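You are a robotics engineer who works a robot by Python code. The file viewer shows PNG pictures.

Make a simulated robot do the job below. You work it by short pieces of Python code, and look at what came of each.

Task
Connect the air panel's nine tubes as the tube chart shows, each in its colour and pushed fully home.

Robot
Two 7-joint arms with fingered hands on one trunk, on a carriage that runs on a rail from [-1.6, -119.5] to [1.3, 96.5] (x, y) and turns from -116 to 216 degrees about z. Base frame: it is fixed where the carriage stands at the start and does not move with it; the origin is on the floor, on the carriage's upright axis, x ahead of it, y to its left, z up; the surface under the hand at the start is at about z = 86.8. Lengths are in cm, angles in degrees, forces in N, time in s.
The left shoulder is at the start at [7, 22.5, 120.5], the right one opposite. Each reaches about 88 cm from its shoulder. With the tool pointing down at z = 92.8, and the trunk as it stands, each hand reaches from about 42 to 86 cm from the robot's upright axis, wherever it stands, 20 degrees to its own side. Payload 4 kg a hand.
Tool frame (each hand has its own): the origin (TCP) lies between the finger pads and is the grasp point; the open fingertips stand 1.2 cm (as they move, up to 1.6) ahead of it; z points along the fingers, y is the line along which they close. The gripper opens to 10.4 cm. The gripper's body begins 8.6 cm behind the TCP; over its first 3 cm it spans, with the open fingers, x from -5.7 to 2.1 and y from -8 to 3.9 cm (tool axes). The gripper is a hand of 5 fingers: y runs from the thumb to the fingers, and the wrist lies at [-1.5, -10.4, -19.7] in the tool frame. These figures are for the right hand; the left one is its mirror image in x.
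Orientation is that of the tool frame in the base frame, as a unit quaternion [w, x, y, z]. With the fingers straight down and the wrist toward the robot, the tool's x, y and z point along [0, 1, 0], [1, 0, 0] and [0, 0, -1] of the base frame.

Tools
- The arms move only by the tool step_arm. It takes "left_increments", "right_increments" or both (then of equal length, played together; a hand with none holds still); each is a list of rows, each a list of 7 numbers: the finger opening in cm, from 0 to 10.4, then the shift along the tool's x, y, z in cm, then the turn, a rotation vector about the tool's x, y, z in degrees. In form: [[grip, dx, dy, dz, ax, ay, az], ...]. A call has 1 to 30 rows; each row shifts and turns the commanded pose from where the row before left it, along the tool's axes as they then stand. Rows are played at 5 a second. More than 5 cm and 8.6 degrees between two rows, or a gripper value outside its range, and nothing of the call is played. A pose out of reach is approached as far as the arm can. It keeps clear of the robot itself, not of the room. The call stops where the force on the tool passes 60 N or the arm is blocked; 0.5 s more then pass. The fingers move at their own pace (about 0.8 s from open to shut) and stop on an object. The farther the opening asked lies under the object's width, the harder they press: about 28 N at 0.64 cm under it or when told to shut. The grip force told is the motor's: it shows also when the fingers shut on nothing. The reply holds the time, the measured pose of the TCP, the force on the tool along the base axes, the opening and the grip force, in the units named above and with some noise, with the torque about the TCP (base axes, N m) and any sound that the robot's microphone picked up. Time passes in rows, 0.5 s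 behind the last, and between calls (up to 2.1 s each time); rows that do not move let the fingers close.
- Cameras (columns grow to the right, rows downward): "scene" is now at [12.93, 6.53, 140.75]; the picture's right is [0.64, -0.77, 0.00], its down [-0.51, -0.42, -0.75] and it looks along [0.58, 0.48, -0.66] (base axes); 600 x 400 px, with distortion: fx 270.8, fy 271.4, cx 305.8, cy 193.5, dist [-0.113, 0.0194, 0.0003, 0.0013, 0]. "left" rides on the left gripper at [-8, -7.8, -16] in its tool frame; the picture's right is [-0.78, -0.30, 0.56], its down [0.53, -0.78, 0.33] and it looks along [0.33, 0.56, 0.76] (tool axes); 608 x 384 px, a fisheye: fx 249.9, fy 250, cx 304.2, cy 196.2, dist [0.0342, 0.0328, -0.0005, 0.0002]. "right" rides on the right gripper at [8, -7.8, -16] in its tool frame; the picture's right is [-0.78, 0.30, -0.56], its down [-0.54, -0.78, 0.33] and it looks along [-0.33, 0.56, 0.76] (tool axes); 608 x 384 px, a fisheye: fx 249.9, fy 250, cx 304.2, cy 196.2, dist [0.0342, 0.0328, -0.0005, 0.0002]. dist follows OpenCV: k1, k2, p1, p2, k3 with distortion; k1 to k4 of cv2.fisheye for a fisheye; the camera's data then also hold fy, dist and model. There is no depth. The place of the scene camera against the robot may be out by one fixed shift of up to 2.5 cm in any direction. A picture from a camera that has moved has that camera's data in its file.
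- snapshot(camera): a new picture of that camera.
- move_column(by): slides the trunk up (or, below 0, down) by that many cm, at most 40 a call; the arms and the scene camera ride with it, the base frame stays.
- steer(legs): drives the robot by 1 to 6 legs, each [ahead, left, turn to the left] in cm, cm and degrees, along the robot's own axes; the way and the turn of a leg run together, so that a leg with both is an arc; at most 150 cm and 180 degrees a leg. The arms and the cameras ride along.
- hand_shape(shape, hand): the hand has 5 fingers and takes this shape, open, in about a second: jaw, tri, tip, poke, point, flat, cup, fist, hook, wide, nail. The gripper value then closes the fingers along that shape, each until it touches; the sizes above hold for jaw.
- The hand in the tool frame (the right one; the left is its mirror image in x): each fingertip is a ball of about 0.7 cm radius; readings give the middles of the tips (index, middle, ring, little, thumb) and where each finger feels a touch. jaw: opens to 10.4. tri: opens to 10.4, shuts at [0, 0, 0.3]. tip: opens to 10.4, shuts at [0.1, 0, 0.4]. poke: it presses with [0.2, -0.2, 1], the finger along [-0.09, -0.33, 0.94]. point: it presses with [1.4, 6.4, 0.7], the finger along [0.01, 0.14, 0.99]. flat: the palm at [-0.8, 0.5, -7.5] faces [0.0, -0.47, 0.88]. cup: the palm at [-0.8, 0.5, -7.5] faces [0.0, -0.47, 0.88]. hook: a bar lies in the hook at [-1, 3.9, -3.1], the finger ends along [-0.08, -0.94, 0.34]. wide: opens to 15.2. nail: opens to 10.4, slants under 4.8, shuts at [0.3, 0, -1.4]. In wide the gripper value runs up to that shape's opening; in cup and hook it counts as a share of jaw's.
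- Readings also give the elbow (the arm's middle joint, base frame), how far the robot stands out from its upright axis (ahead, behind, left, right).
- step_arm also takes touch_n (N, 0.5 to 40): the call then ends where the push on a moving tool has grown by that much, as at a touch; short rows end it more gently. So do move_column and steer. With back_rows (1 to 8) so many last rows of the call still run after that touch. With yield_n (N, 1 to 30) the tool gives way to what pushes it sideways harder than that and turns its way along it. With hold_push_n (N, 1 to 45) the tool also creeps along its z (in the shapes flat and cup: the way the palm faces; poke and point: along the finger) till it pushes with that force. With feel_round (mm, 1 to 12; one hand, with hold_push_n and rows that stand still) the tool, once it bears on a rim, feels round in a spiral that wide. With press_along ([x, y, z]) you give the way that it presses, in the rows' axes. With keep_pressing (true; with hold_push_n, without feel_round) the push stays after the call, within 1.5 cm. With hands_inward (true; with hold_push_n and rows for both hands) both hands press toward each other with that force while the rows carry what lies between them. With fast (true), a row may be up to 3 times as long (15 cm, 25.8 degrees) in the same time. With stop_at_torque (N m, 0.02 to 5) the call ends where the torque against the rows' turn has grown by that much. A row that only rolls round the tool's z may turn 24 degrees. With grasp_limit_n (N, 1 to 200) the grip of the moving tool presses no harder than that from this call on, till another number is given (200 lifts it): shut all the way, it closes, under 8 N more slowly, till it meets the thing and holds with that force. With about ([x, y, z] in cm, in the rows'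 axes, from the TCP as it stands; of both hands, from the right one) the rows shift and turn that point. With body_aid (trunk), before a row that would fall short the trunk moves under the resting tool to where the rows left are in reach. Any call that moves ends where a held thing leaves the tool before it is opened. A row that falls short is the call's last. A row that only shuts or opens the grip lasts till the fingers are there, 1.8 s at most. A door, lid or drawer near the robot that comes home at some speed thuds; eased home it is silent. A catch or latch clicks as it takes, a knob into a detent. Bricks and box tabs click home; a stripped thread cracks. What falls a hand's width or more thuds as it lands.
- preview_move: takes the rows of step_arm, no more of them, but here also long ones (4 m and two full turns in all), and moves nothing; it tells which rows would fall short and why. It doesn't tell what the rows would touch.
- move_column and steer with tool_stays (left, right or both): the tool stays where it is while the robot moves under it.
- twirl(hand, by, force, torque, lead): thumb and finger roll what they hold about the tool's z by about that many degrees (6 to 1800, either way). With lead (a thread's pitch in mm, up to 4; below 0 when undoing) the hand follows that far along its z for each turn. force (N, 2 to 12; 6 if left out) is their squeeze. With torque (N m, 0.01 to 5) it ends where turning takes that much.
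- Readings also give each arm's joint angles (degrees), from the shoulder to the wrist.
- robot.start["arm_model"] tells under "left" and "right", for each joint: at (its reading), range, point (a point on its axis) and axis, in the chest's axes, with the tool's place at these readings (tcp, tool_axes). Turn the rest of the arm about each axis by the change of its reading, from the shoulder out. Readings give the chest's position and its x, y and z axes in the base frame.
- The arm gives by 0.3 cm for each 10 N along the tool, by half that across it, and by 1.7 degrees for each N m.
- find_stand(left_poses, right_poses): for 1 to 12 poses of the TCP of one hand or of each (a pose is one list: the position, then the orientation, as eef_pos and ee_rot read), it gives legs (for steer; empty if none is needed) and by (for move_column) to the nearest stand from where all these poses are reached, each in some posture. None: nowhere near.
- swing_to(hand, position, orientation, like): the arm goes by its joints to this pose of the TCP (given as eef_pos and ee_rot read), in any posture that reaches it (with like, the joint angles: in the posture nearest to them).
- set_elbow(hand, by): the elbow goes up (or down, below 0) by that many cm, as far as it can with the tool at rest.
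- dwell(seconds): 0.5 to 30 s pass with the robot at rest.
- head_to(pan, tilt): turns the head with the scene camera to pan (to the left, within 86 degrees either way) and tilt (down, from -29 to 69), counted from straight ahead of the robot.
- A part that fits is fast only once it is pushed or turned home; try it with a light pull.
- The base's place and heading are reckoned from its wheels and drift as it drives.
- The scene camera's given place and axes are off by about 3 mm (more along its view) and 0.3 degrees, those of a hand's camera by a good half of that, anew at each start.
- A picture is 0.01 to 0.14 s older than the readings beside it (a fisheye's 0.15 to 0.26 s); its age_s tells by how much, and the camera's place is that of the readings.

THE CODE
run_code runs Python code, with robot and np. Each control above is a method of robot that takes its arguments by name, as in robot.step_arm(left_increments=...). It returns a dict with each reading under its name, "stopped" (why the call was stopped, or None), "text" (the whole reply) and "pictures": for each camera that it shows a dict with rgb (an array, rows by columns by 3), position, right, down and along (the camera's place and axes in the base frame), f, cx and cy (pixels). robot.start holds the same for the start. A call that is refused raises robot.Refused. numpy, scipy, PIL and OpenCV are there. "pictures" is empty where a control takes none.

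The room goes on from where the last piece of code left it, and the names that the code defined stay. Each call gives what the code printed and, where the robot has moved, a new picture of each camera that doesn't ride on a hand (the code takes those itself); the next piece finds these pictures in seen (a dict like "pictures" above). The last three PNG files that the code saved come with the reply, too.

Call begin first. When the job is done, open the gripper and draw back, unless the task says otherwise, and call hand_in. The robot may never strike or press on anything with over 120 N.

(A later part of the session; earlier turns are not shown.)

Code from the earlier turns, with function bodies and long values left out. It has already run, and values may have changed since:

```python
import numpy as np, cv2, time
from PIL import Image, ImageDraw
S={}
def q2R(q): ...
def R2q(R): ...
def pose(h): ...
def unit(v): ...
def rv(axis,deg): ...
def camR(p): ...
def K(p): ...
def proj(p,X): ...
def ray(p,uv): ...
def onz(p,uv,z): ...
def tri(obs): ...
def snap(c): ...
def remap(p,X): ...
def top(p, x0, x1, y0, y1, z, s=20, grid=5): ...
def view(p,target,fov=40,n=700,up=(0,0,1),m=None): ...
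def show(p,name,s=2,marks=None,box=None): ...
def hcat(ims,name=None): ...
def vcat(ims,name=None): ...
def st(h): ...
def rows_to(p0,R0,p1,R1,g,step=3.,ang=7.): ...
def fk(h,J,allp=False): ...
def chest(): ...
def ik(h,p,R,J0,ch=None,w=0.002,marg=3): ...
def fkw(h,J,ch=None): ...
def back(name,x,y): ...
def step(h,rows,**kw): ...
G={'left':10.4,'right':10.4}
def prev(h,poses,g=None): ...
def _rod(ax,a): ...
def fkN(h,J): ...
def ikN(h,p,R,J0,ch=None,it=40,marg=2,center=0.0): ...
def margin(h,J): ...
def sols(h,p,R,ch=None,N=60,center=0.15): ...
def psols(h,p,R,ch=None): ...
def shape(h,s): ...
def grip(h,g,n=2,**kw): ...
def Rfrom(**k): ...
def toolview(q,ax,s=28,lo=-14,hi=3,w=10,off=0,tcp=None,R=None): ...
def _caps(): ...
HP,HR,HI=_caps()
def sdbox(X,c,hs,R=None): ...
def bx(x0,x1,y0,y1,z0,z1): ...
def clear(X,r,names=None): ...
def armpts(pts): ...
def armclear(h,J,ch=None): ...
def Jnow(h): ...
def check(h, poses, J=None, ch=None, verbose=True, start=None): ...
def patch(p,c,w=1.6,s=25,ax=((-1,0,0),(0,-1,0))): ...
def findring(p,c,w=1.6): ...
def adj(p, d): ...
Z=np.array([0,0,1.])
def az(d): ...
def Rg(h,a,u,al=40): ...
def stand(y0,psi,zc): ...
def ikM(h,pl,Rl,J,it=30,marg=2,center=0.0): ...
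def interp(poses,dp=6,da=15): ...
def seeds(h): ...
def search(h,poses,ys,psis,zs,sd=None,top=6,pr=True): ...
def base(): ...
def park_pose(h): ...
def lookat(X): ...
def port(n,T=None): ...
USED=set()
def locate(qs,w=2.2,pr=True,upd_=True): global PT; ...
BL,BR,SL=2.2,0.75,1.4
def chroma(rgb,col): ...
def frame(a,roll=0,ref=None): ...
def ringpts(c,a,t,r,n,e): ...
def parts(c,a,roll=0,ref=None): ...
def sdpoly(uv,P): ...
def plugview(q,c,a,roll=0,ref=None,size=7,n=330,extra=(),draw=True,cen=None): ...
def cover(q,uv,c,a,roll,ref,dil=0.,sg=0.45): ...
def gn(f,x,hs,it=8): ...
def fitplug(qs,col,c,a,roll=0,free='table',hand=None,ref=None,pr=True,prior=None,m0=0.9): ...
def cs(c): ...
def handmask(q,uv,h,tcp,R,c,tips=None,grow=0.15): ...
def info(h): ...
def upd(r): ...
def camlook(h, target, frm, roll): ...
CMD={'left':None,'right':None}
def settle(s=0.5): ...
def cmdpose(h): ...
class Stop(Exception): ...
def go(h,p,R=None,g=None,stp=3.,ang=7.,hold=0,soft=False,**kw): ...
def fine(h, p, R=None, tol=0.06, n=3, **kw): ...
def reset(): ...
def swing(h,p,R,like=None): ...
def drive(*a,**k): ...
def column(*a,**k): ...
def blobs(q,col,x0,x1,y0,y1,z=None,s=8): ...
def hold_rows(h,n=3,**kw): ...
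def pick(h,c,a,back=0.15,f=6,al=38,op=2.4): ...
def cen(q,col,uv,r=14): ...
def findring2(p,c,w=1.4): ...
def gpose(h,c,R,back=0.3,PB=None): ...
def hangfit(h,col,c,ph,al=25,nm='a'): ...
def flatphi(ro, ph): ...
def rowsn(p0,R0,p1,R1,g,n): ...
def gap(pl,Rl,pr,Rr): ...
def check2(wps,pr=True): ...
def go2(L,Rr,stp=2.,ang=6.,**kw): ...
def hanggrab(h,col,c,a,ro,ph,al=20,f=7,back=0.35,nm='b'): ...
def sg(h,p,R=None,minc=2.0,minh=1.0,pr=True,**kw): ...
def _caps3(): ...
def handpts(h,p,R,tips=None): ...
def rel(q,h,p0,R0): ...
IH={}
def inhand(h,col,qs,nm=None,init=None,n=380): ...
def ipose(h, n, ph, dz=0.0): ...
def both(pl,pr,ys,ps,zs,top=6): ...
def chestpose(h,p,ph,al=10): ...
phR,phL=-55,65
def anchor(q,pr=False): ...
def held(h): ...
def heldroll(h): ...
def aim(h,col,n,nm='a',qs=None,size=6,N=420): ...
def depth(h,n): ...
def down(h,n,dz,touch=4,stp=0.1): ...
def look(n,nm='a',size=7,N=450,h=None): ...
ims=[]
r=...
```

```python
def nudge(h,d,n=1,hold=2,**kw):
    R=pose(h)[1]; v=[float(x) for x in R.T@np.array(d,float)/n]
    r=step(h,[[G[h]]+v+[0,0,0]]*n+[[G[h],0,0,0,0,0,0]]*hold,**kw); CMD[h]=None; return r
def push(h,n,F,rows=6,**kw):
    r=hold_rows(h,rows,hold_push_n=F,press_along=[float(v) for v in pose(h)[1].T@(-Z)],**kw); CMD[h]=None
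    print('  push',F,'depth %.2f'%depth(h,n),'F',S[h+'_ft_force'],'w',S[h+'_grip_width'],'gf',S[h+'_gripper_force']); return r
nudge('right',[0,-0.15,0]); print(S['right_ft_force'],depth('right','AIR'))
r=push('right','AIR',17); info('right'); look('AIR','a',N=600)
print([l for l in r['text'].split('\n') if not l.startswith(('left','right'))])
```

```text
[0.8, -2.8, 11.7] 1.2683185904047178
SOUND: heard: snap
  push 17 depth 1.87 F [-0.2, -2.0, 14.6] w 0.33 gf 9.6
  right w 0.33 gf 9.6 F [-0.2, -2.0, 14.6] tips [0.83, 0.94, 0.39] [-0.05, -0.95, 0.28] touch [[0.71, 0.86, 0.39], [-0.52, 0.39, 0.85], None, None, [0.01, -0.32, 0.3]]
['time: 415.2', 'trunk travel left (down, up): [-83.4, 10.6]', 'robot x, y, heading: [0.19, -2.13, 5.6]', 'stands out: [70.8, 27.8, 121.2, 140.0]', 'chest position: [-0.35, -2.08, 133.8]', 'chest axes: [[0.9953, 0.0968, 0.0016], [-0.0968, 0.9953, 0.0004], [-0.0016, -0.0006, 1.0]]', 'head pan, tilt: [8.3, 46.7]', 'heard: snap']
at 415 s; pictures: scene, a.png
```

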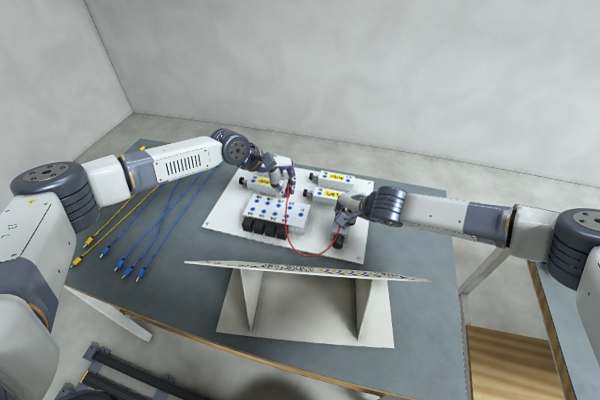

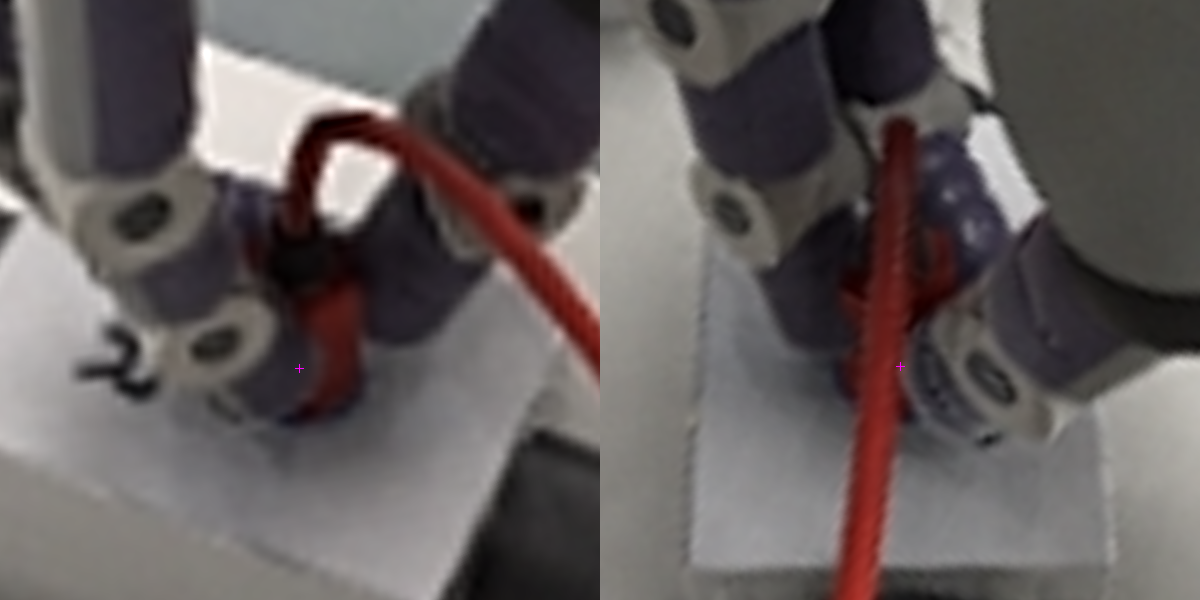

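```python
def tug(h,n,F=3.5):
    d0=None
    for i in range(12):
        fz=S[h+'_ft_force'][2]
        if fz<-F: break
        nudge(h,[0,0,0.3 if fz>5 else 0.12],hold=3)
        if d0 is None and S[h+'_ft_force'][2]<1: d0=depth(h,n)
        if d0 is not None and d0-depth(h,n)>0.55: break
    print('  tug: slack depth',None if d0 is None else round(d0,2),'now %.2f'%depth(h,n),'F',S[h+'_ft_force'])
    nudge(h,[0,0,-0.15])
def release(h,ph,up=7,op=2.6,out=2.0):
    grip(h,op,2); reset(); p,R=pose(h)
    go(h,p+1.2*Z+0.4*az(ph),R,stp=0.5,touch_n=6); go(h,p+up*Z+out*az(ph),R,stp=1,touch_n=6)
tug('right','AIR'); release('right',phR); USED.add('AIR'); settle()
def seat(n,col,qs=None,nm='a',N=450):
    qs=qs or [anchor(cs(k)) for k in('left','right')]; best=None
    P=port(n)
    c,a,ro=fitplug(qs,col,P+(BL/2+.1)*Z,-Z,0,free='all',m0=0.6,pr=False,prior=lambda cc,aa:np.r_[(cc-P)[:2]*20,aa[:2]*30])
    print('  seat',n,'gap %.2f'%(c[2]-BL/2-P[2]),'off',(c-P)[:2],'tilt',np.degrees(a[:2]))
    return hcat([plugview(q,c,a,ro,n=N,size=6,extra=[P]) for q in qs],nm)
seat('AIR','red',N=600); info('left')
```

```text
tug: slack depth 1.5 now 1.57 F [1.4, -1.6, -4.3]
  seat AIR gap -0.01 off [-0.   -0.03] tilt [3.05 0.65]
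  left w 0.64 gf 6.5 F [0.6, 0.2, 0.2] tips [-0.89, 0.69, 0.38] [0.18, -1.21, 0.22] touch [[-0.5, 0.45, 0.26], [0.6, 0.61, 0.49], None, None, [0.23, -0.57, 0.19]]
at 429 s; pictures: scene, a.png
```

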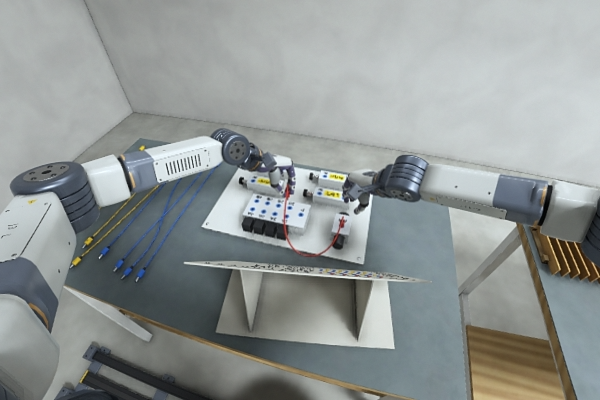

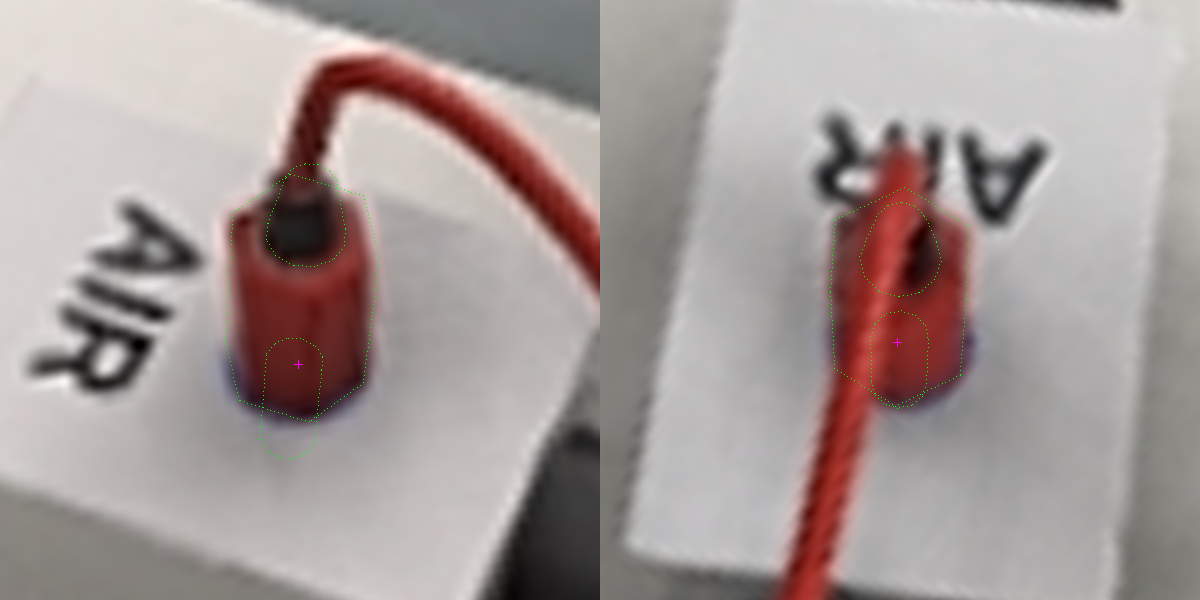

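```python
p_,R_=ipose('left','P',phL,0.7)
check2([((p_+2*Z,R_),([64,-1,98],pose('right')[1]))])
go2((p_+2*Z,R_),([64,-1,98],cmdpose('right')[1]),stp=1); go('left',p_,R_,stp=0.5,hold=2); fine('left',p_,R_); settle()
c,a,ro,_=aim('left','red','P',N=600); info('left')
```

```text
gap 9.4 dist 15 | l err 0.0 m 55 arm 9.4 hand 4.8 [ 72  35 -92  76  85 -35  13] | r err 0.0 m 38 arm 10.3 hand 5.5 [  80   29 -104   84 -124   34 -134]
 tip-port [-0.08 -0.49  1.1 ] model [-0.11  0.18  0.66] tilt [ 0.1 -7.3]
  left w 0.64 gf 6.8 F [0.1, -0.1, -0.5] tips [-0.95, 0.49, 0.38] [0.09, -1.18, 0.32] touch [[-0.52, 0.28, 0.33], [0.57, 0.56, 0.4], None, None, [0.23, -0.65, 0.18]]
at 434 s; pictures: scene, a.png
```

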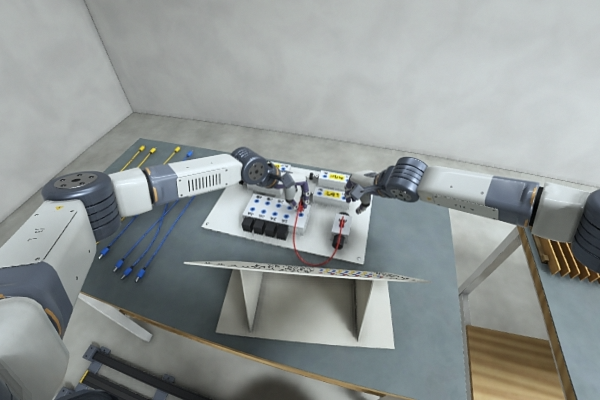

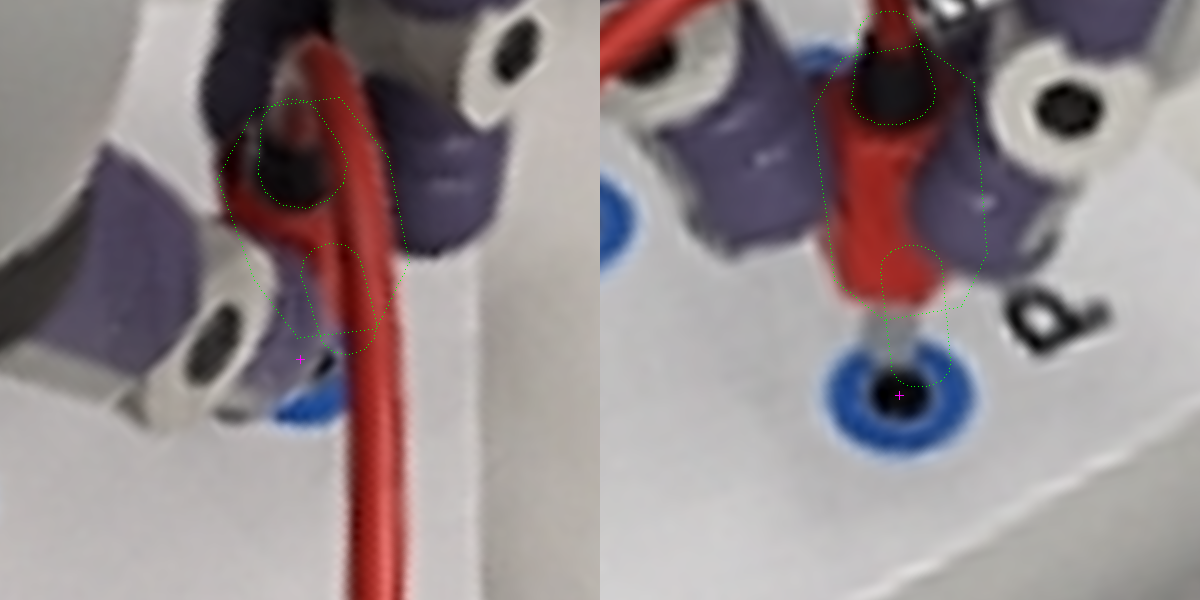

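```python
c,a,ro,_=aim('left','red','P',qs=[anchor(cs('right'))],nm='b',N=400)
nudge('left',[0.1,-0.08,0])
def relieve(h,n):
    for i in range(2):
        F=np.array(S[h+'_ft_force']); d=np.clip(F[:2]/22,-0.2,0.2)
        if np.linalg.norm(F[:2])<2.2: break
        nudge(h,[d[0],d[1],0],hold=3)
        print('  relieve',d,S[h+'_ft_force'])
def enter(h,n):
    d0=depth(h,n); r=down(h,n,0.55-d0,3.5); 
    return r
r=enter('left','P'); look('P','a',N=500); info('left')
```

```text
tip-port [0.15 0.02 0.66] model [-0.11  0.18  0.66] tilt [ 1.  -3.3]
  depth 0.55 F [-0.3, 0.2, 2.5] w 0.64 gf 6.8
  left w 0.64 gf 6.8 F [-0.3, 0.2, 2.5] tips [-0.95, 0.49, 0.38] [0.09, -1.18, 0.32] touch [[-0.55, 0.31, 0.34], [0.64, 0.59, 0.34], None, None, [0.19, -0.73, 0.18]]
at 439 s; pictures: scene, b.png, a.png
```

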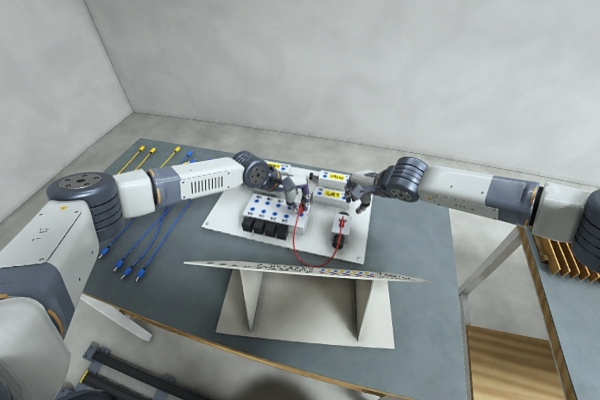

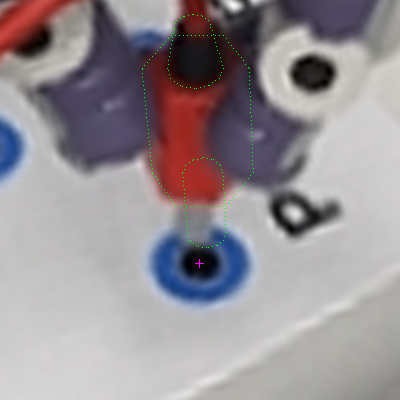

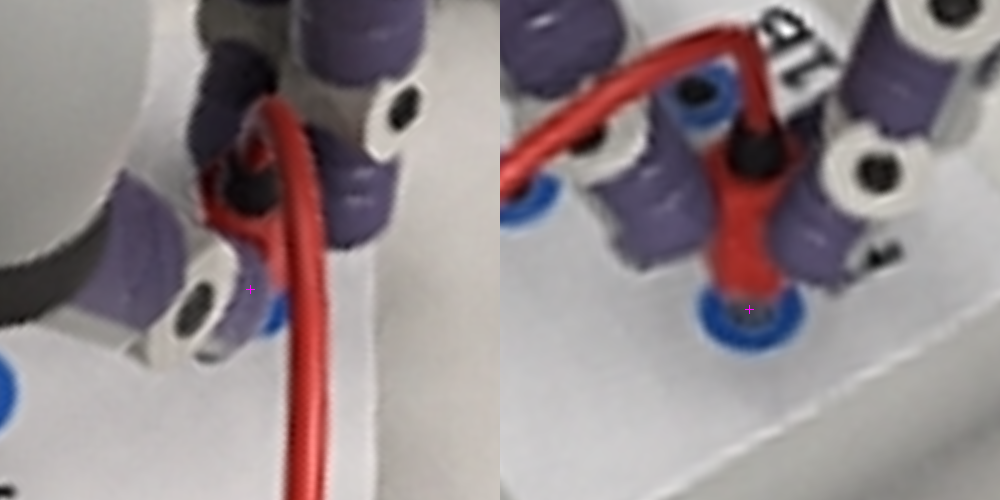

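```python
def home(h,n,Fs=(8,17,20,23)):
    hold_rows(h,1,grasp_limit_n=9); ok=False
    for F in Fs:
        r=push(h,n,F,rows=5 if F<10 else 7)
        if 'snap' in r['text']: ok=True; break
        if r['stopped'] or depth(h,n)>2.1: break
        relieve(h,n)
    if ok: push(h,n,min(F,16),rows=3)
    return ok
ok=home('left','P'); info('left')
if ok:
    tug('left','P'); release('left',phL); USED.add('P'); settle(); seat('P','red',N=500)
else: look('P','a')
```

```text
push 8 depth 0.95 F [0.0, 0.8, 3.4] w 0.49 gf 9.1
  push 17 depth 2.14 F [-1.1, -0.3, 11.2] w 0.61 gf 9.2
  left w 0.61 gf 9.2 F [-1.1, -0.3, 11.2] tips [-0.74, 0.5, 0.32] [-0.05, -1.19, 0.26] touch [[-0.43, 0.24, 0.21], [0.84, 0.52, 0.47], None, None, [0.07, -0.77, 0.29]]
at 442 s; pictures: scene, a.png
```

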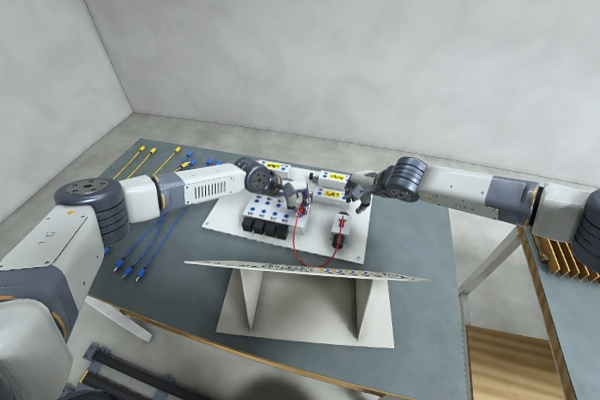

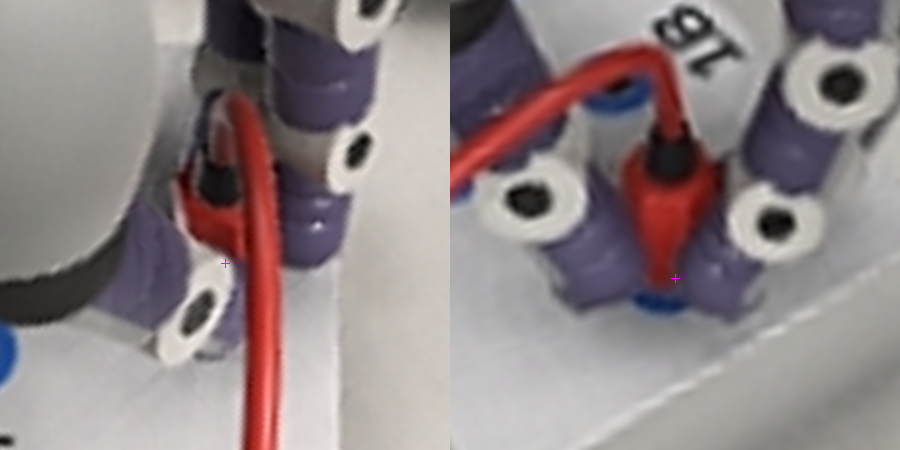

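```python
def tipsw(h):
    p,R=pose(h); return np.array(S[h+'_fingertips'])[[0,1,4]]@R.T+p
print(tipsw('left')-port('P'))
def regrip(h,n,hgt=2.1,op=2.0):
    fz=S[h+'_ft_force'][2]
    if fz>3: nudge(h,[0,0,min(0.5,fz/30)])
    grip(h,op,2); reset(); p,R=pose(h); c=p+R@np.array([0,0.0,0.35]); tgt=port(n)+hgt*Z
    go(h,p+tgt-c,R,stp=0.4,hold=2); fine(h,p+tgt-c,R,n=1)
regrip('left','P'); im1=look('P',None,N=400); print(tipsw('left')-port('P'))
G['left']=0.0; hold_rows('left',3,grasp_limit_n=9); info('left'); im2=look('P',None,N=400); hcat([im1,im2],'a')
```

```text
[[ 0.05 -1.01  1.25]
 [ 1.19  0.17  0.95]
 [-1.19  0.32  1.12]]
[[ 0.92 -1.61  2.42]
 [ 1.79 -0.12  1.99]
 [-1.7   0.67  2.21]]
  left w 0.63 gf 6.8 F [-0.7, 0.3, 0.3] tips [-0.88, 0.75, 0.44] [0.02, -1.16, 0.34] touch [[-0.47, 0.35, 0.35], [0.7, 0.56, 0.37], None, None, [0.1, -0.6, 0.32]]
at 449 s; pictures: scene, a.png
```

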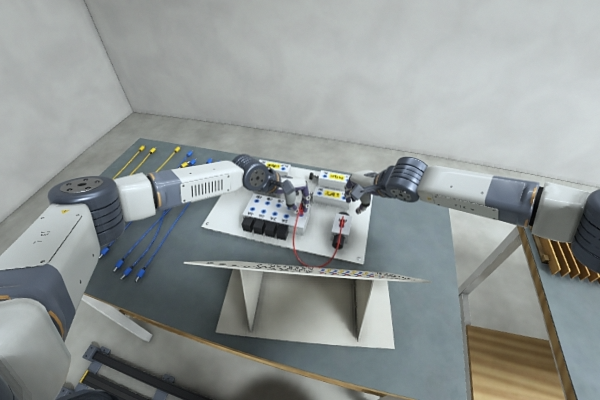

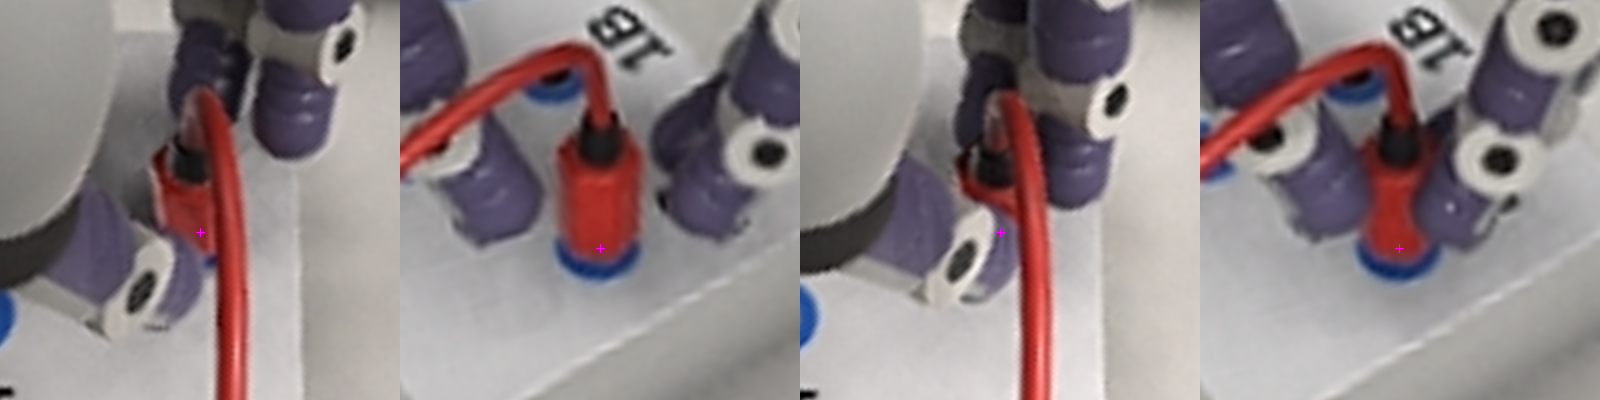

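```python
def tiph(h,n): return tipsw(h)[:,2].mean()-port(n)[2]
def shove(h,n,f=16,dz=1.1,touch=24):
    R=pose(h)[1]; v=[float(x) for x in R.T@(-Z)*dz/5]; h0=tiph(h,n)
    r=step(h,[[0.,0,0,0,0,0,0]]+[[0.]+v+[0,0,0]]*5,grasp_limit_n=f,touch_n=touch); CMD[h]=None
    print('  shove: tips %.2f -> %.2f'%(h0,tiph(h,n)),'F',S[h+'_ft_force'],'w',S[h+'_grip_width'],'gf',S[h+'_gripper_force']); return 'snap' in r['text']
ok=shove('left','P'); info('left'); look('P','a')
```

```text
shove: tips 2.03 -> 1.91 F [-3.5, 0.4, 14.4] w 0.59 gf 16.7
  left w 0.59 gf 16.7 F [-3.5, 0.4, 14.4] tips [-0.82, 0.64, 0.24] [-0.14, -1.09, 0.24] touch [[-0.52, 0.18, 0.23], [0.83, 0.53, 0.31], None, None, [0.11, -0.74, 0.2]]
at 450 s; pictures: scene, a.png
```

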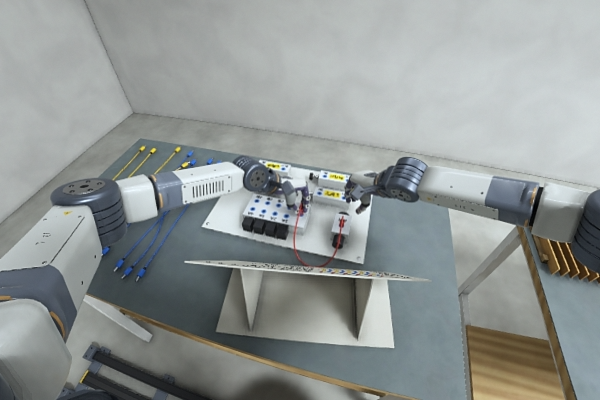

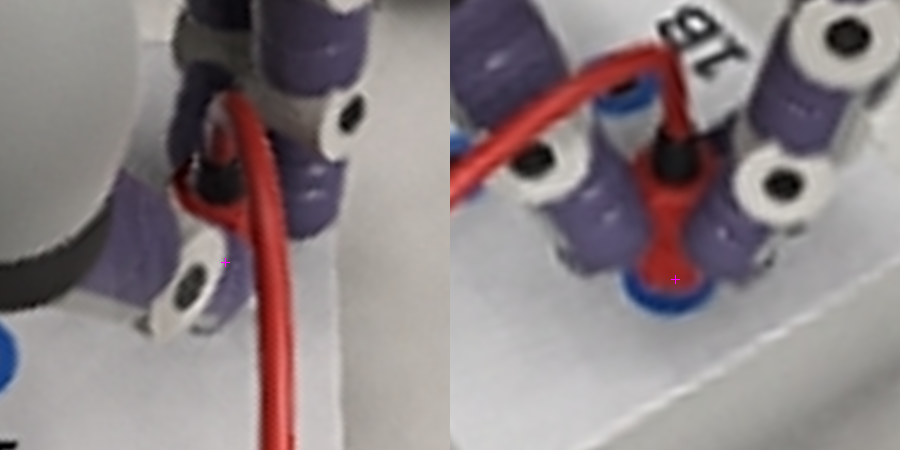

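```python
r=nudge('left',[-0.12,0,-0.5],n=2,hold=0); print(tiph('left','P'),S['left_ft_force']); info('left'); look('P','a')
```

```text
SOUND: heard: snap
1.5687649521911595 [-2.4, -0.4, 14.6]
  left w 0.6 gf 16.3 F [-2.4, -0.4, 14.6] tips [-0.82, 0.64, 0.24] [-0.14, -1.09, 0.24] touch [[-0.53, 0.15, 0.22], [0.79, 0.52, 0.25], None, None, [-0.05, -0.67, 0.15]]
at 451 s; pictures: scene, a.png
```

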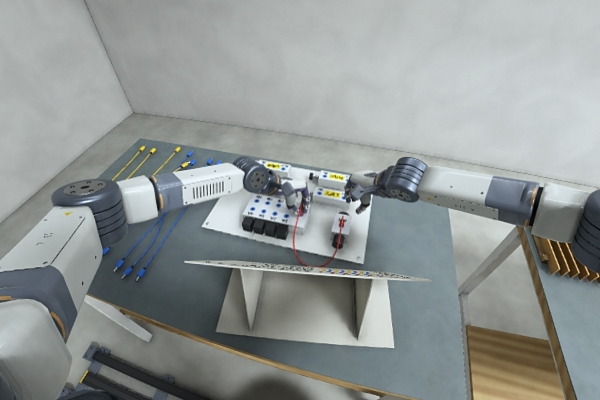

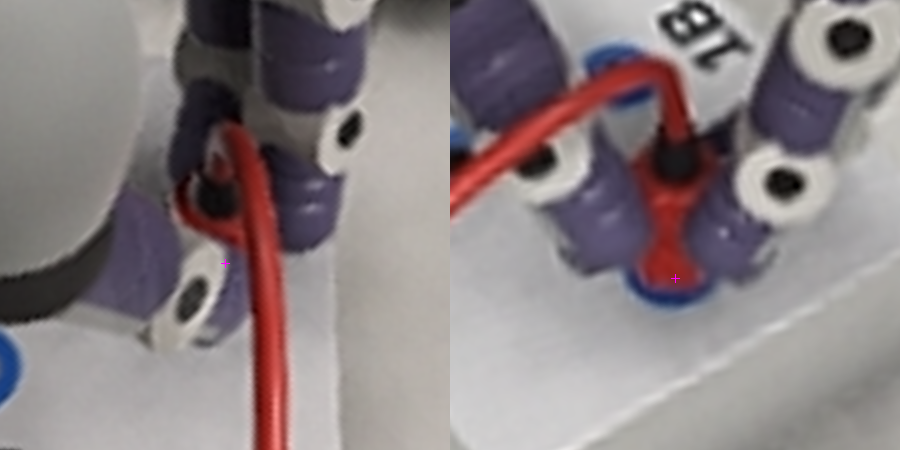

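```python
nudge('left',[0,0,-0.1],hold=2); print(tiph('left','P'),S['left_ft_force'])
def tug(h,n,F=3.0):
    hold_rows(h,1,grasp_limit_n=9); h0=None
    for i in range(12):
        fz=S[h+'_ft_force'][2]
        if fz<-F: break
        nudge(h,[0,0,min(0.6,max(0.15,(fz+1)/18))],hold=2)
        if h0 is None and S[h+'_ft_force'][2]<1.5: h0=tiph(h,n)
        if h0 is not None and tiph(h,n)-h0>0.5: break
    print('  tug: tips at slack',None if h0 is None else round(h0,2),'now %.2f'%tiph(h,n),'F',S[h+'_ft_force'])
    nudge(h,[0,0,-0.2],hold=0)
tug('left','P'); release('left',phL); USED.add('P'); settle(); seat('P','red',N=600);
```

```text
1.4989917162763646 [-4.0, 0.2, 15.8]
  tug: tips at slack 1.37 now 1.99 F [-0.9, -1.2, -1.4]
  seat P gap 0.22 off [ 0.01 -0.03] tilt [3.21 0.16]
at 467 s; pictures: scene, a.png
```

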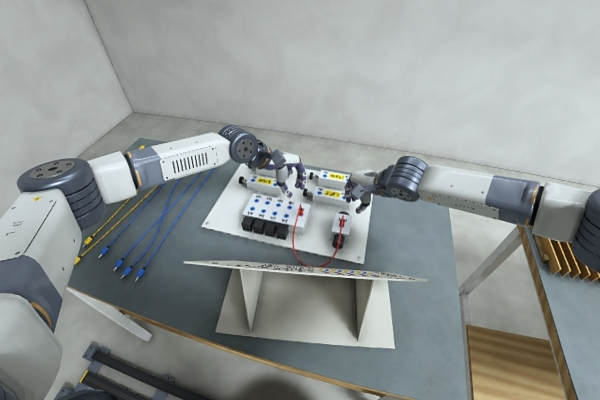

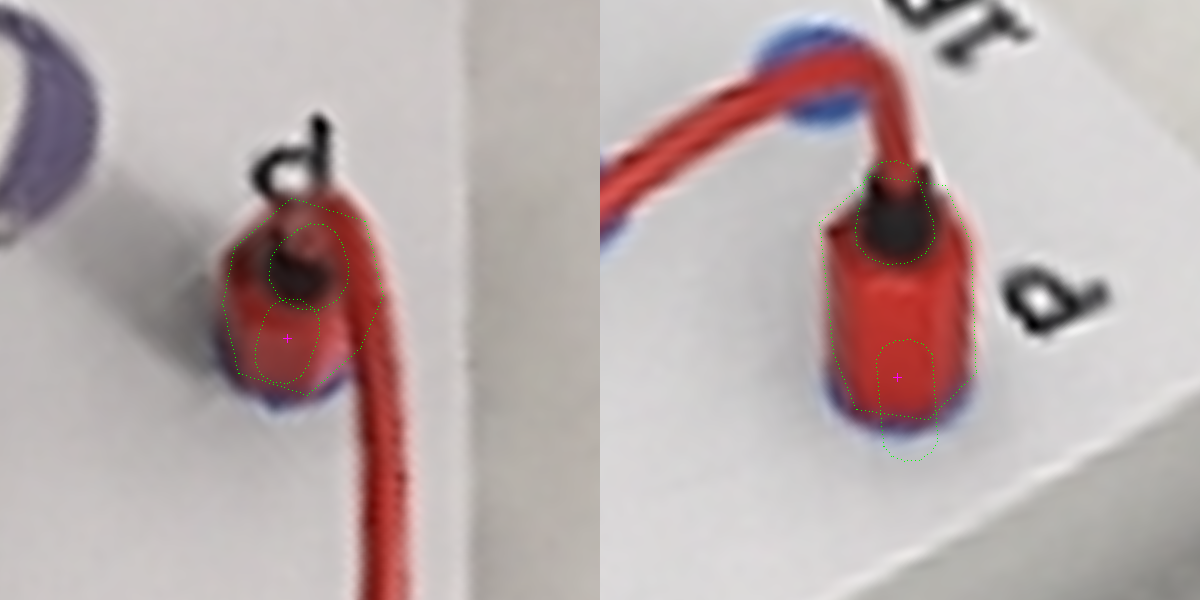

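```python
def seat1(n,col,q,N=330,pr=True):
    P=port(n); best=None; uv0=proj(q,P+1.2*Z); sc=q['f']/np.linalg.norm(P-q['position'])
    ch=np.clip(chroma(q['rgb'],col),0,1)
    # body and boot only, plug upright on the port's axis; search gap and roll
    hull=proj(q,np.r_[ringpts(P,-Z,-0.5,1.0,8,frame(-Z)),ringpts(P,-Z,-3.2,1.0,8,frame(-Z))])
    if col!='blue': hull=np.r_[hull,proj(q,ringpts(P,-Z,0.2,1.0,8,frame(-Z)))]
    lo=np.maximum(hull.min(0),0).astype(int); hi=np.minimum(hull.max(0)+1,[607,383]).astype(int)
    uv=np.stack(np.meshgrid(np.arange(lo[0],hi[0]),np.arange(lo[1],hi[1])),-1).reshape(-1,2); uv=uv[sdpoly(uv,hull)<0]; y=ch[uv[:,1],uv[:,0]]
    for g in np.arange(-0.3,0.9,0.04):
        for ro in (0,15,30,45):
            e=np.abs(cover(q,uv,P+(BL/2+g)*Z,-Z,ro,None)-y).mean()
            if best is None or e<best[0]: best=(e,g,ro)
    d=unit(P-q['position'])
    if pr: print('  seat',n,'gap %.2f err %.3f elev %.0f'%(best[1],best[0],np.degrees(np.arcsin(-d[2]))))
    im=plugview(q,P+BL/2*Z,-Z,best[2],n=N,size=6); ImageDraw.Draw(im).text((4,4),'%s %.2f'%(n,best[1]),fill=(255,0,255)); return im
qr=anchor(cs('right')); ql=anchor(cs('left'))
hcat([seat1('P','red',qr,500),seat1('AIR','red',ql,500)],'a')
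s2=cs('scene'); show(view(s2,[66,18,91],50,900,m=650),'b',1);
```

```text
seat P gap 0.22 err 0.073 elev 53
  seat AIR gap 0.18 err 0.127 elev 59
at 467 s; pictures: a.png, b.png
```

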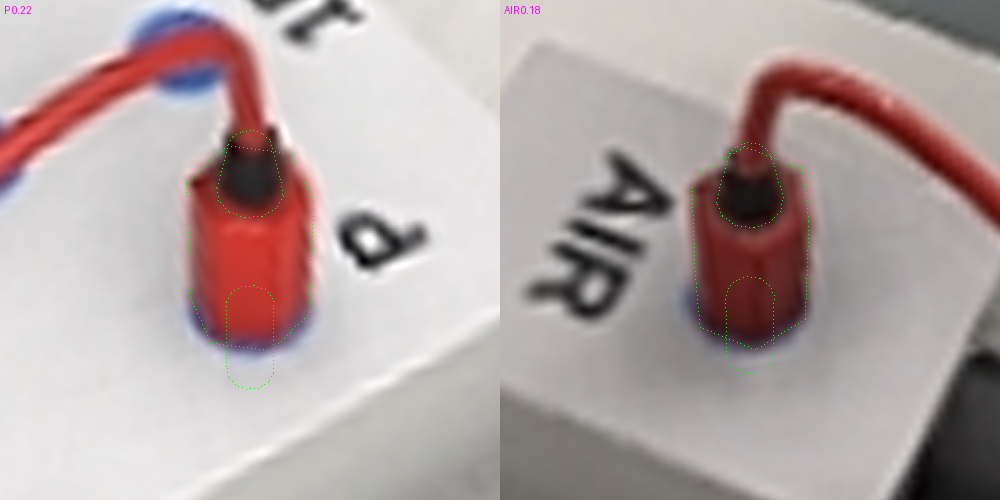

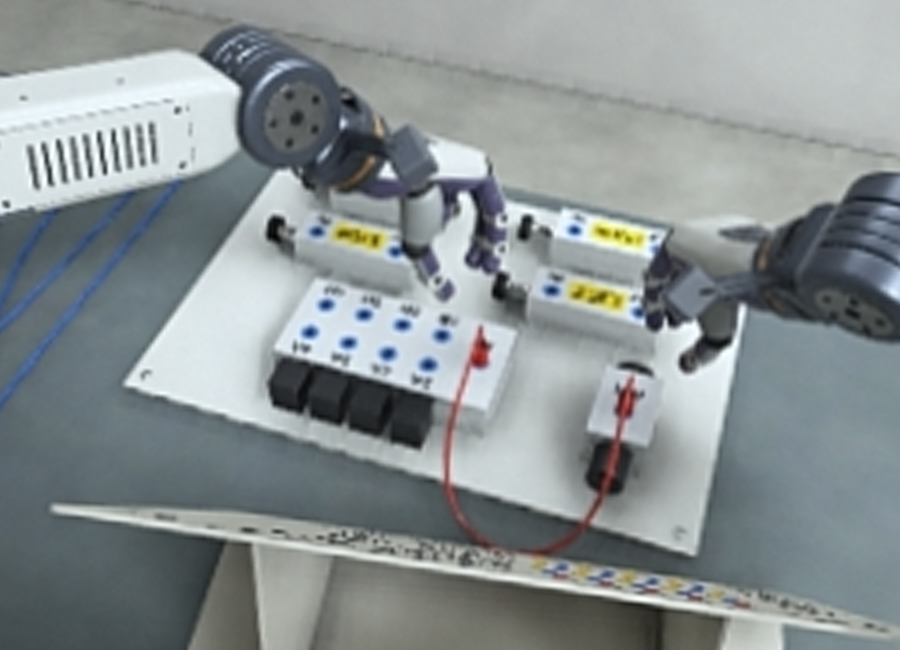

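```python
sg('right',[62,-12,118],Rg('right',-Z,az(-55),10))
Rs=Rg('left',az(-45),Z,22)
wps=[(([62,30,108],cmdpose('left')[1]),None),(([66,24,106],Rs),None),(([68,19,98],Rs),None)]
check2(wps)
```

```text
right at [ 62.1 -12.1 117.9] arm clr 25.5 chart marg 13 [  97.   50.  -96.   96.  -88.   51. -159.]
  gap 24.7 dist 43 | l err 0.0 m 59 arm 13.2 hand 10.2 [ 77  52 -82  76 103 -50 -10] | r err 0.0 m 13 arm 25.7 hand 21.2 [  97   49  -96   96  -88   51 -159]
  gap 32.7 dist 38 | l err 0.0 m 1 arm 6.7 hand 13.5 [  56   27  -36   38  117  -91 -171] | r err 0.0 m 13 arm 25.7 hand 21.2 [  97   49  -96   96  -88   51 -159]
  gap 31.1 dist 37 | l err 4.2 m 1 arm 0.6 hand 5.5 [  49   19  -26   33  103  -85 -171] | r err 0.0 m 13 arm 25.7 hand 21.2 [  97   49  -96   96  -88   51 -159]
at 470 s; pictures: scene
```

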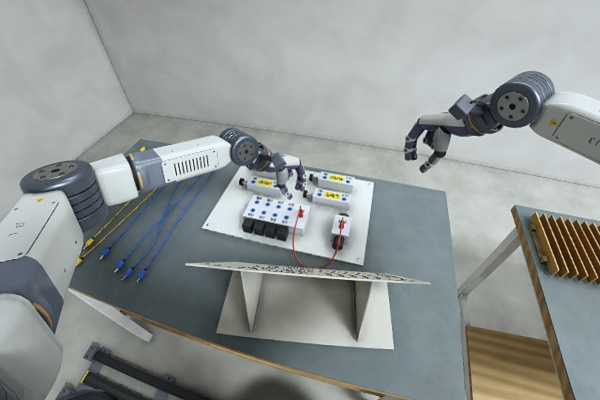

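```python
IH0={'left':(np.array([0.2,0.08,0.9]),unit([.26,0,.97]),0),'right':(np.array([-0.2,0.08,0.9]),unit([-.26,0,.97]),0)}
IH.update(IH0)
TIPS={'left':[[-.88,.85,.4],[.88,.85,.4],[2.5,-.7,-5.5],[3.7,-.8,-6.2],[0,-1.2,.3]],'right':[[.88,.85,.4],[-.88,.85,.4],[-2.5,-.7,-5.5],[-3.7,-.8,-6.2],[0,-1.2,.3]]}
def nbclear(h,n,ph,done,op=0.6):
    p,R=ipose(h,n,ph,-1.4); t=np.array(TIPS[h]); t[:2,1]+=op; t[4,1]-=op; P=handpts(h,p,R,t); hard=soft=99
    for m in done:
        X=port(m); r=np.linalg.norm((P-X)[:,:2],axis=1); z=P[:,2]-X[2]
        d=lambda r0,z0,z1:(np.hypot(np.maximum(r-r0,0),np.maximum(np.maximum(z0-z,z-z1),0))-HR).min()
        hard=min(hard,d(.72,0,2.2),d(.33,2.2,3.0)); soft=min(soft,d(.2,3,5.0))
    return hard,soft
order=['1A','1B','2A','2B','3A','3B','4A','4B']
for i,n in enumerate(order):
    done=['P']+order[:i]
    print(n,'R',' '.join('%d:%.1f/%.1f'%(ph,*nbclear('right',n,ph,done)) for ph in(20,0,-20,-40,-60,-90)),'  L',' '.join('%d:%.1f/%.1f'%(ph,*nbclear('left',n,ph,done)) for ph in(30,45,60,75,90)))
```

```text
1A R 20:0.6/0.4 0:0.7/0.2 -20:1.3/1.0 -40:1.6/0.7 -60:1.2/-0.3 -90:0.8/-0.7   L 30:0.9/0.2 45:0.9/0.8 60:1.1/1.4 75:1.4/1.9 90:1.7/2.4
1B R 20:0.8/1.6 0:1.2/1.5 -20:0.8/0.7 -40:0.6/0.2 -60:0.6/0.7 -90:-0.1/-0.2   L 30:1.4/1.9 45:1.0/1.7 60:0.5/1.0 75:0.1/0.4 90:-0.1/-0.3
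2A R 20:0.5/0.8 0:0.1/-0.1 -20:0.0/-0.5 -40:0.7/-0.3 -60:1.2/-0.3 -90:0.8/-0.7   L 30:0.3/0.5 45:0.6/0.6 60:0.8/1.0 75:1.2/1.7 90:1.6/2.2
2B R 20:0.5/0.8 0:0.1/-0.1 -20:0.0/-0.5 -40:0.7/0.4 -60:0.6/0.6 -90:-0.1/-0.7   L 30:0.3/0.5 45:0.6/1.0 60:0.5/1.0 75:0.1/0.4 90:-0.1/-0.3
3A R 20:0.5/0.8 0:0.1/-0.1 -20:0.0/-0.5 -40:0.7/-0.3 -60:1.1/-0.3 -90:0.8/-0.7   L 30:0.3/0.5 45:0.5/0.6 60:0.8/1.0 75:1.2/1.7 90:1.6/2.2
3B R 20:0.5/0.8 0:0.1/-0.1 -20:0.0/-0.5 -40:0.7/0.3 -60:0.6/0.6 -90:-0.1/-0.7   L 30:0.3/0.5 45:0.6/1.0 60:0.5/1.0 75:0.1/0.4 90:-0.1/-0.3
4A R 20:0.5/0.8 0:0.1/-0.1 -20:0.0/-0.5 -40:0.7/-0.3 -60:1.1/-0.3 -90:0.8/-0.7   L 30:0.3/0.5 45:0.6/0.6 60:0.8/1.0 75:1.2/1.7 90:1.6/2.2
4B R 20:0.5/0.8 0:0.1/-0.1 -20:0.0/-0.5 -40:0.7/0.3 -60:0.6/0.6 -90:-0.1/-0.7   L 30:0.3/0.5 45:0.6/1.0 60:0.5/1.0 75:0.1/0.4 90:-0.1/-0.3
at 470 s; pictures: none, as the robot has not moved
```

```python
ys=range(-24,73,8); ps=range(-50,51,10); zs=(122,130,138)
def hv(h,n,ph): return [ipose(h,n,ph,14),ipose(h,n,ph,-1.6)]
print('GRIP L + R waiting'); both(hv('left','GRIPOUT',85)+hv('left','GRIPIN',85),[ipose('right',[62,18,112],-70),ipose('right',[66,14,100],-70)],ys,ps,zs,4)
print('STOP L + R waiting'); both(hv('left','STOPOUT',80)+hv('left','STOPIN',80),[ipose('right',[62,14,112],-70),ipose('right',[64,12,100],-70)],ys,ps,zs,4)
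print('manif R + L observing'); both([ipose('left',[62,40,110],70),ipose('left',[62,36,97],70)],hv('right','1B',-45)+hv('right','3A',-45),ys,ps,zs,4)
print('PUSH R + L waiting'); both([ipose('left',[64,24,112],70),ipose('left',[68,22,102],70)],hv('right','PUSHOUT',-85)+hv('right','PUSHIN',-85),ys,ps,zs,4)
print('LIFT R + L waiting'); both([ipose('left',[62,24,112],70),ipose('left',[64,22,102],70)],hv('right','LIFTOUT',-80)+hv('right','LIFTIN',-80),ys,ps,zs,4)
print('manif L + R observing'); both(hv('left','2B',55)+hv('left','4A',55),[ipose('right',[64,6,112],-60),ipose('right',[64,8,100],-60)],ys,ps,zs,4);
```

```text
GRIP L + R waiting
(16, -10, 130) L m 35 c 11.5 [ 67.  30. -75.  37.  85. -38.  10.] R m 29 c 8.3 [  86.   11.  -97.   68.  -99.   42. -143.]
(16, -10, 122) L m 46 c 10.3 [ 74.  36. -77.  48.  81. -44.  20.] R m 28 c 5.0 [  92.   12.  -93.   70.  -95.   49. -144.]
(8, -10, 130) L m 26 c 7.7 [ 66.  33. -69.  28.  94. -40.  -8.] R m 22 c 8.5 [  86.   -1.  -98.   60. -101.   42. -139.]
(24, -10, 130) L m 29 c 14.8 [ 69.  24. -79.  37.  77. -37.  23.] R m 19 c 7.7 [  84.   21.  -95.   72.  -95.   43. -153.]
STOP L + R waiting
(8, 0, 138) L m 32 c 12.0 [ 59.  26. -71.  34.  95. -35. -13.] R m 41 c 12.3 [  80.   18. -103.   76. -118.   37. -121.]
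(8, 0, 130) L m 49 c 11.7 [ 65.  35. -76.  51.  88. -39.   3.] R m 43 c 10.3 [  88.   20. -100.   82. -111.   43. -123.]
(16, 0, 138) L m 39 c 15.4 [ 60.  23. -78.  41.  84. -31.   6.] R m 43 c 11.8 [  80.   29. -102.   82. -115.   35. -129.]
(16, 0, 130) L m 45 c 15.8 [ 67.  30. -81.  56.  78. -38.  19.] R m 41 c 9.3 [  87.   32.  -99.   87. -108.   42. -131.]
manif R + L observing
(0, 30, 130) L m 23 c 11.7 [ 75.   5. -70.  31.  98. -60. -31.] R m 28 c 6.2 [  75.   32.  -99.   78. -116.   33. -131.]
(8, 30, 138) L m 24 c 16.5 [ 67.   1. -74.  35.  94. -50. -25.] R m 18 c 10.8 [  66.   40. -100.   79. -121.   24. -133.]
(8, 30, 130) L m 29 c 16.9 [ 74.   6. -75.  47.  93. -55. -14.] R m 21 c 6.1 [  72.   45.  -97.   89. -118.   33. -133.]
(0, 20, 130) L m 46 c 15.6 [ 72.  27. -73.  53.  98. -56. -19.] R m 18 c 4.5 [  75.   16.  -99.   66. -107.   33. -143.]
PUSH R + L waiting
(8, 20, 138) L m 24 c 14.4 [ 73.   1. -79.  43.  86. -47.  -1.] R m 26 c 8.6 [  67.   21.  -97.   31.  -99.   25. -141.]
(8, 20, 130) L m 27 c 13.4 [ 80.   4. -79.  49.  87. -53.   6.] R m 38 c 5.0 [  75.   30.  -98.   49. -109.   33. -127.]
(0, 20, 130) L m 32 c 10.2 [ 79.   9. -76.  46.  92. -55.  -5.] R m 33 c 4.4 [  75.   16.  -97.   35. -107.   34. -129.]
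(16, 20, 130) L m 19 c 16.0 [ 81.  -4. -83.  47.  84. -51.  14.] R m 25 c 5.2 [  74.   40.  -96.   55. -105.   31. -134.]
LIFT R + L waiting
(8, 20, 138) L m 33 c 15.5 [ 72.  10. -83.  61.  81. -45.  12.] R m 33 c 9.3 [  66.   36.  -98.   65. -131.   29. -109.]
(0, 20, 138) L m 39 c 13.2 [ 71.  16. -79.  58.  87. -48.  -1.] R m 33 c 9.5 [  68.   24. -100.   55. -130.   31. -106.]
(-8, 20, 138) L m 43 c 10.8 [ 71.  20. -75.  50.  94. -52. -15.] R m 32 c 8.5 [  68.    9. -102.   39. -123.   30. -111.]
(-8, 20, 130) L m 45 c 8.7 [ 78.  22. -75.  56.  95. -57.  -8.] R m 38 c 7.9 [  77.   16. -102.   54. -123.   39. -106.]
manif L + R observing
(0, 0, 138) L m 54 c 9.9 [ 51.  46. -69.  61. 107. -44. -37.] R m 30 c 12.4 [  79.   12. -101.   68. -105.   35. -142.]
(8, 10, 138) L m 36 c 9.9 [ 55.  25. -71.  55.  94. -45. -28.] R m 29 c 13.0 [  78.   40.  -99.   86. -110.   34. -139.]
(0, 0, 130) L m 52 c 9.6 [ 56.  52. -68.  72. 102. -49. -26.] R m 28 c 10.6 [  85.   15.  -97.   73. -102.   43. -141.]
(0, 10, 122) L m 44 c 7.8 [ 69.  39. -71.  67. 100. -58. -22.] R m 32 c 10.4 [  93.   31.  -94.   87. -101.   50. -134.]
at 470 s; pictures: none, as the robot has not moved
```

```python
def transit(zl=-6):
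    w=(chestpose('left',[57,28,zl],65),chestpose('right',[56,-18,-2],-70)); assert check2([w]); go2(*w,stp=3,ang=7)
sg('left',cmdpose('left')[0]+[0,2,14]); transit()
shape('left','tip'); grip('left',2.4,2,grasp_limit_n=6)
drive(52,-30); column(128); lookat([68,45,90])
Rs=Rg('left',az(-35),Z,22)
wps=[(([70,45,112],Rg('left',az(-20),Z,60)),None),(([68,30,106],Rs),None),(([69,23,98],Rs),None)]
print(check2(wps))
```

```text
left at [ 63.4  17.9 114.3] arm clr 18.5 chart marg 61 [ 83.  42. -83.  83.  92. -52.  12.]
  gap 24.4 dist 46 | l err 0.0 m 44 arm 20.6 hand 24.9 [ 97  64 -77  97  98 -71  13] | r err 0.0 m 19 arm 28.7 hand 22.1 [ 114   54  -91  102  -84   68 -145]
base [  0.74  52.88 -29.5 ] chest [0.7, 52.81, 134.48]
  gap 38.8 dist 48 | l err 0.0 m 47 arm 33.0 hand 21.0 [ 81  59 -74  91 100 -54 -64] | r err 0.0 m 26 arm 28.1 hand 13.3 [ 112   55  -89  103  -85   69 -146]
  gap 29.5 dist 40 | l err 0.0 m 47 arm 23.5 hand 14.4 [ 66  48 -79  94  72 -12 -75] | r err 0.0 m 26 arm 28.1 hand 13.3 [ 112   55  -89  103  -85   69 -146]
  gap 29.3 dist 42 | l err 0.0 m 51 arm 14.3 hand 6.4 [ 71  33 -96  75  80   2 -79] | r err 0.0 m 26 arm 28.1 hand 13.3 [ 112   55  -89  103  -85   69 -146]
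True
at 485 s; pictures: scene
```

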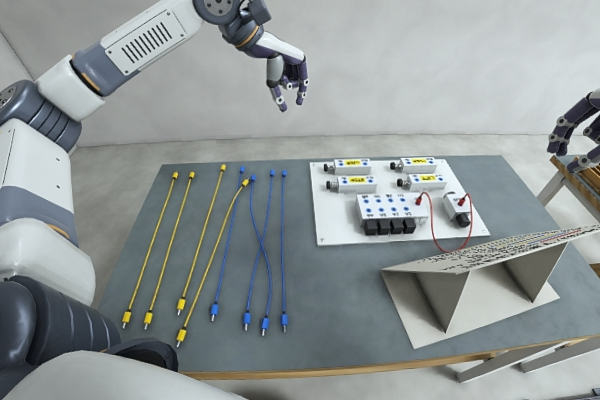

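```python
sg('left',*wps[0][0]); settle(); locate([cs('left')])
for w in wps[1:]: sg('left',*w[0])
settle(); ql=cs('left'); print(ql['position'])
hcat([plugview(ql,port(n)+BL/2*Z,-Z,0,n=600,size=7,extra=[port(n)]) for n in('P','AIR')],'a'); show(ql,'b',1.5)
seat1('P','red',ql); seat1('AIR','red',ql);
```

```text
left at [ 70.   45.  112.1] arm clr 32.9 table marg 53 [ 81.  59. -74.  91. 100. -54. -63.]
panel [-0.01 -0.08  0.19] 5 rms 0.005
  left at [ 68.2  30.3 106. ] arm clr 23.4 plate marg 50 [ 64.  48. -76.  94.  73. -13. -77.]
  left at [69.  23.1 97.8] arm clr 14.2 manif marg 56 [  61.   33.  -80.   75.   92.   -6. -101.]
[59.24 39.56 96.33]
  seat P gap 0.14 err 0.157 elev 12
  seat AIR gap 0.06 err 0.156 elev 8
at 493 s; pictures: scene, a.png, b.png
```

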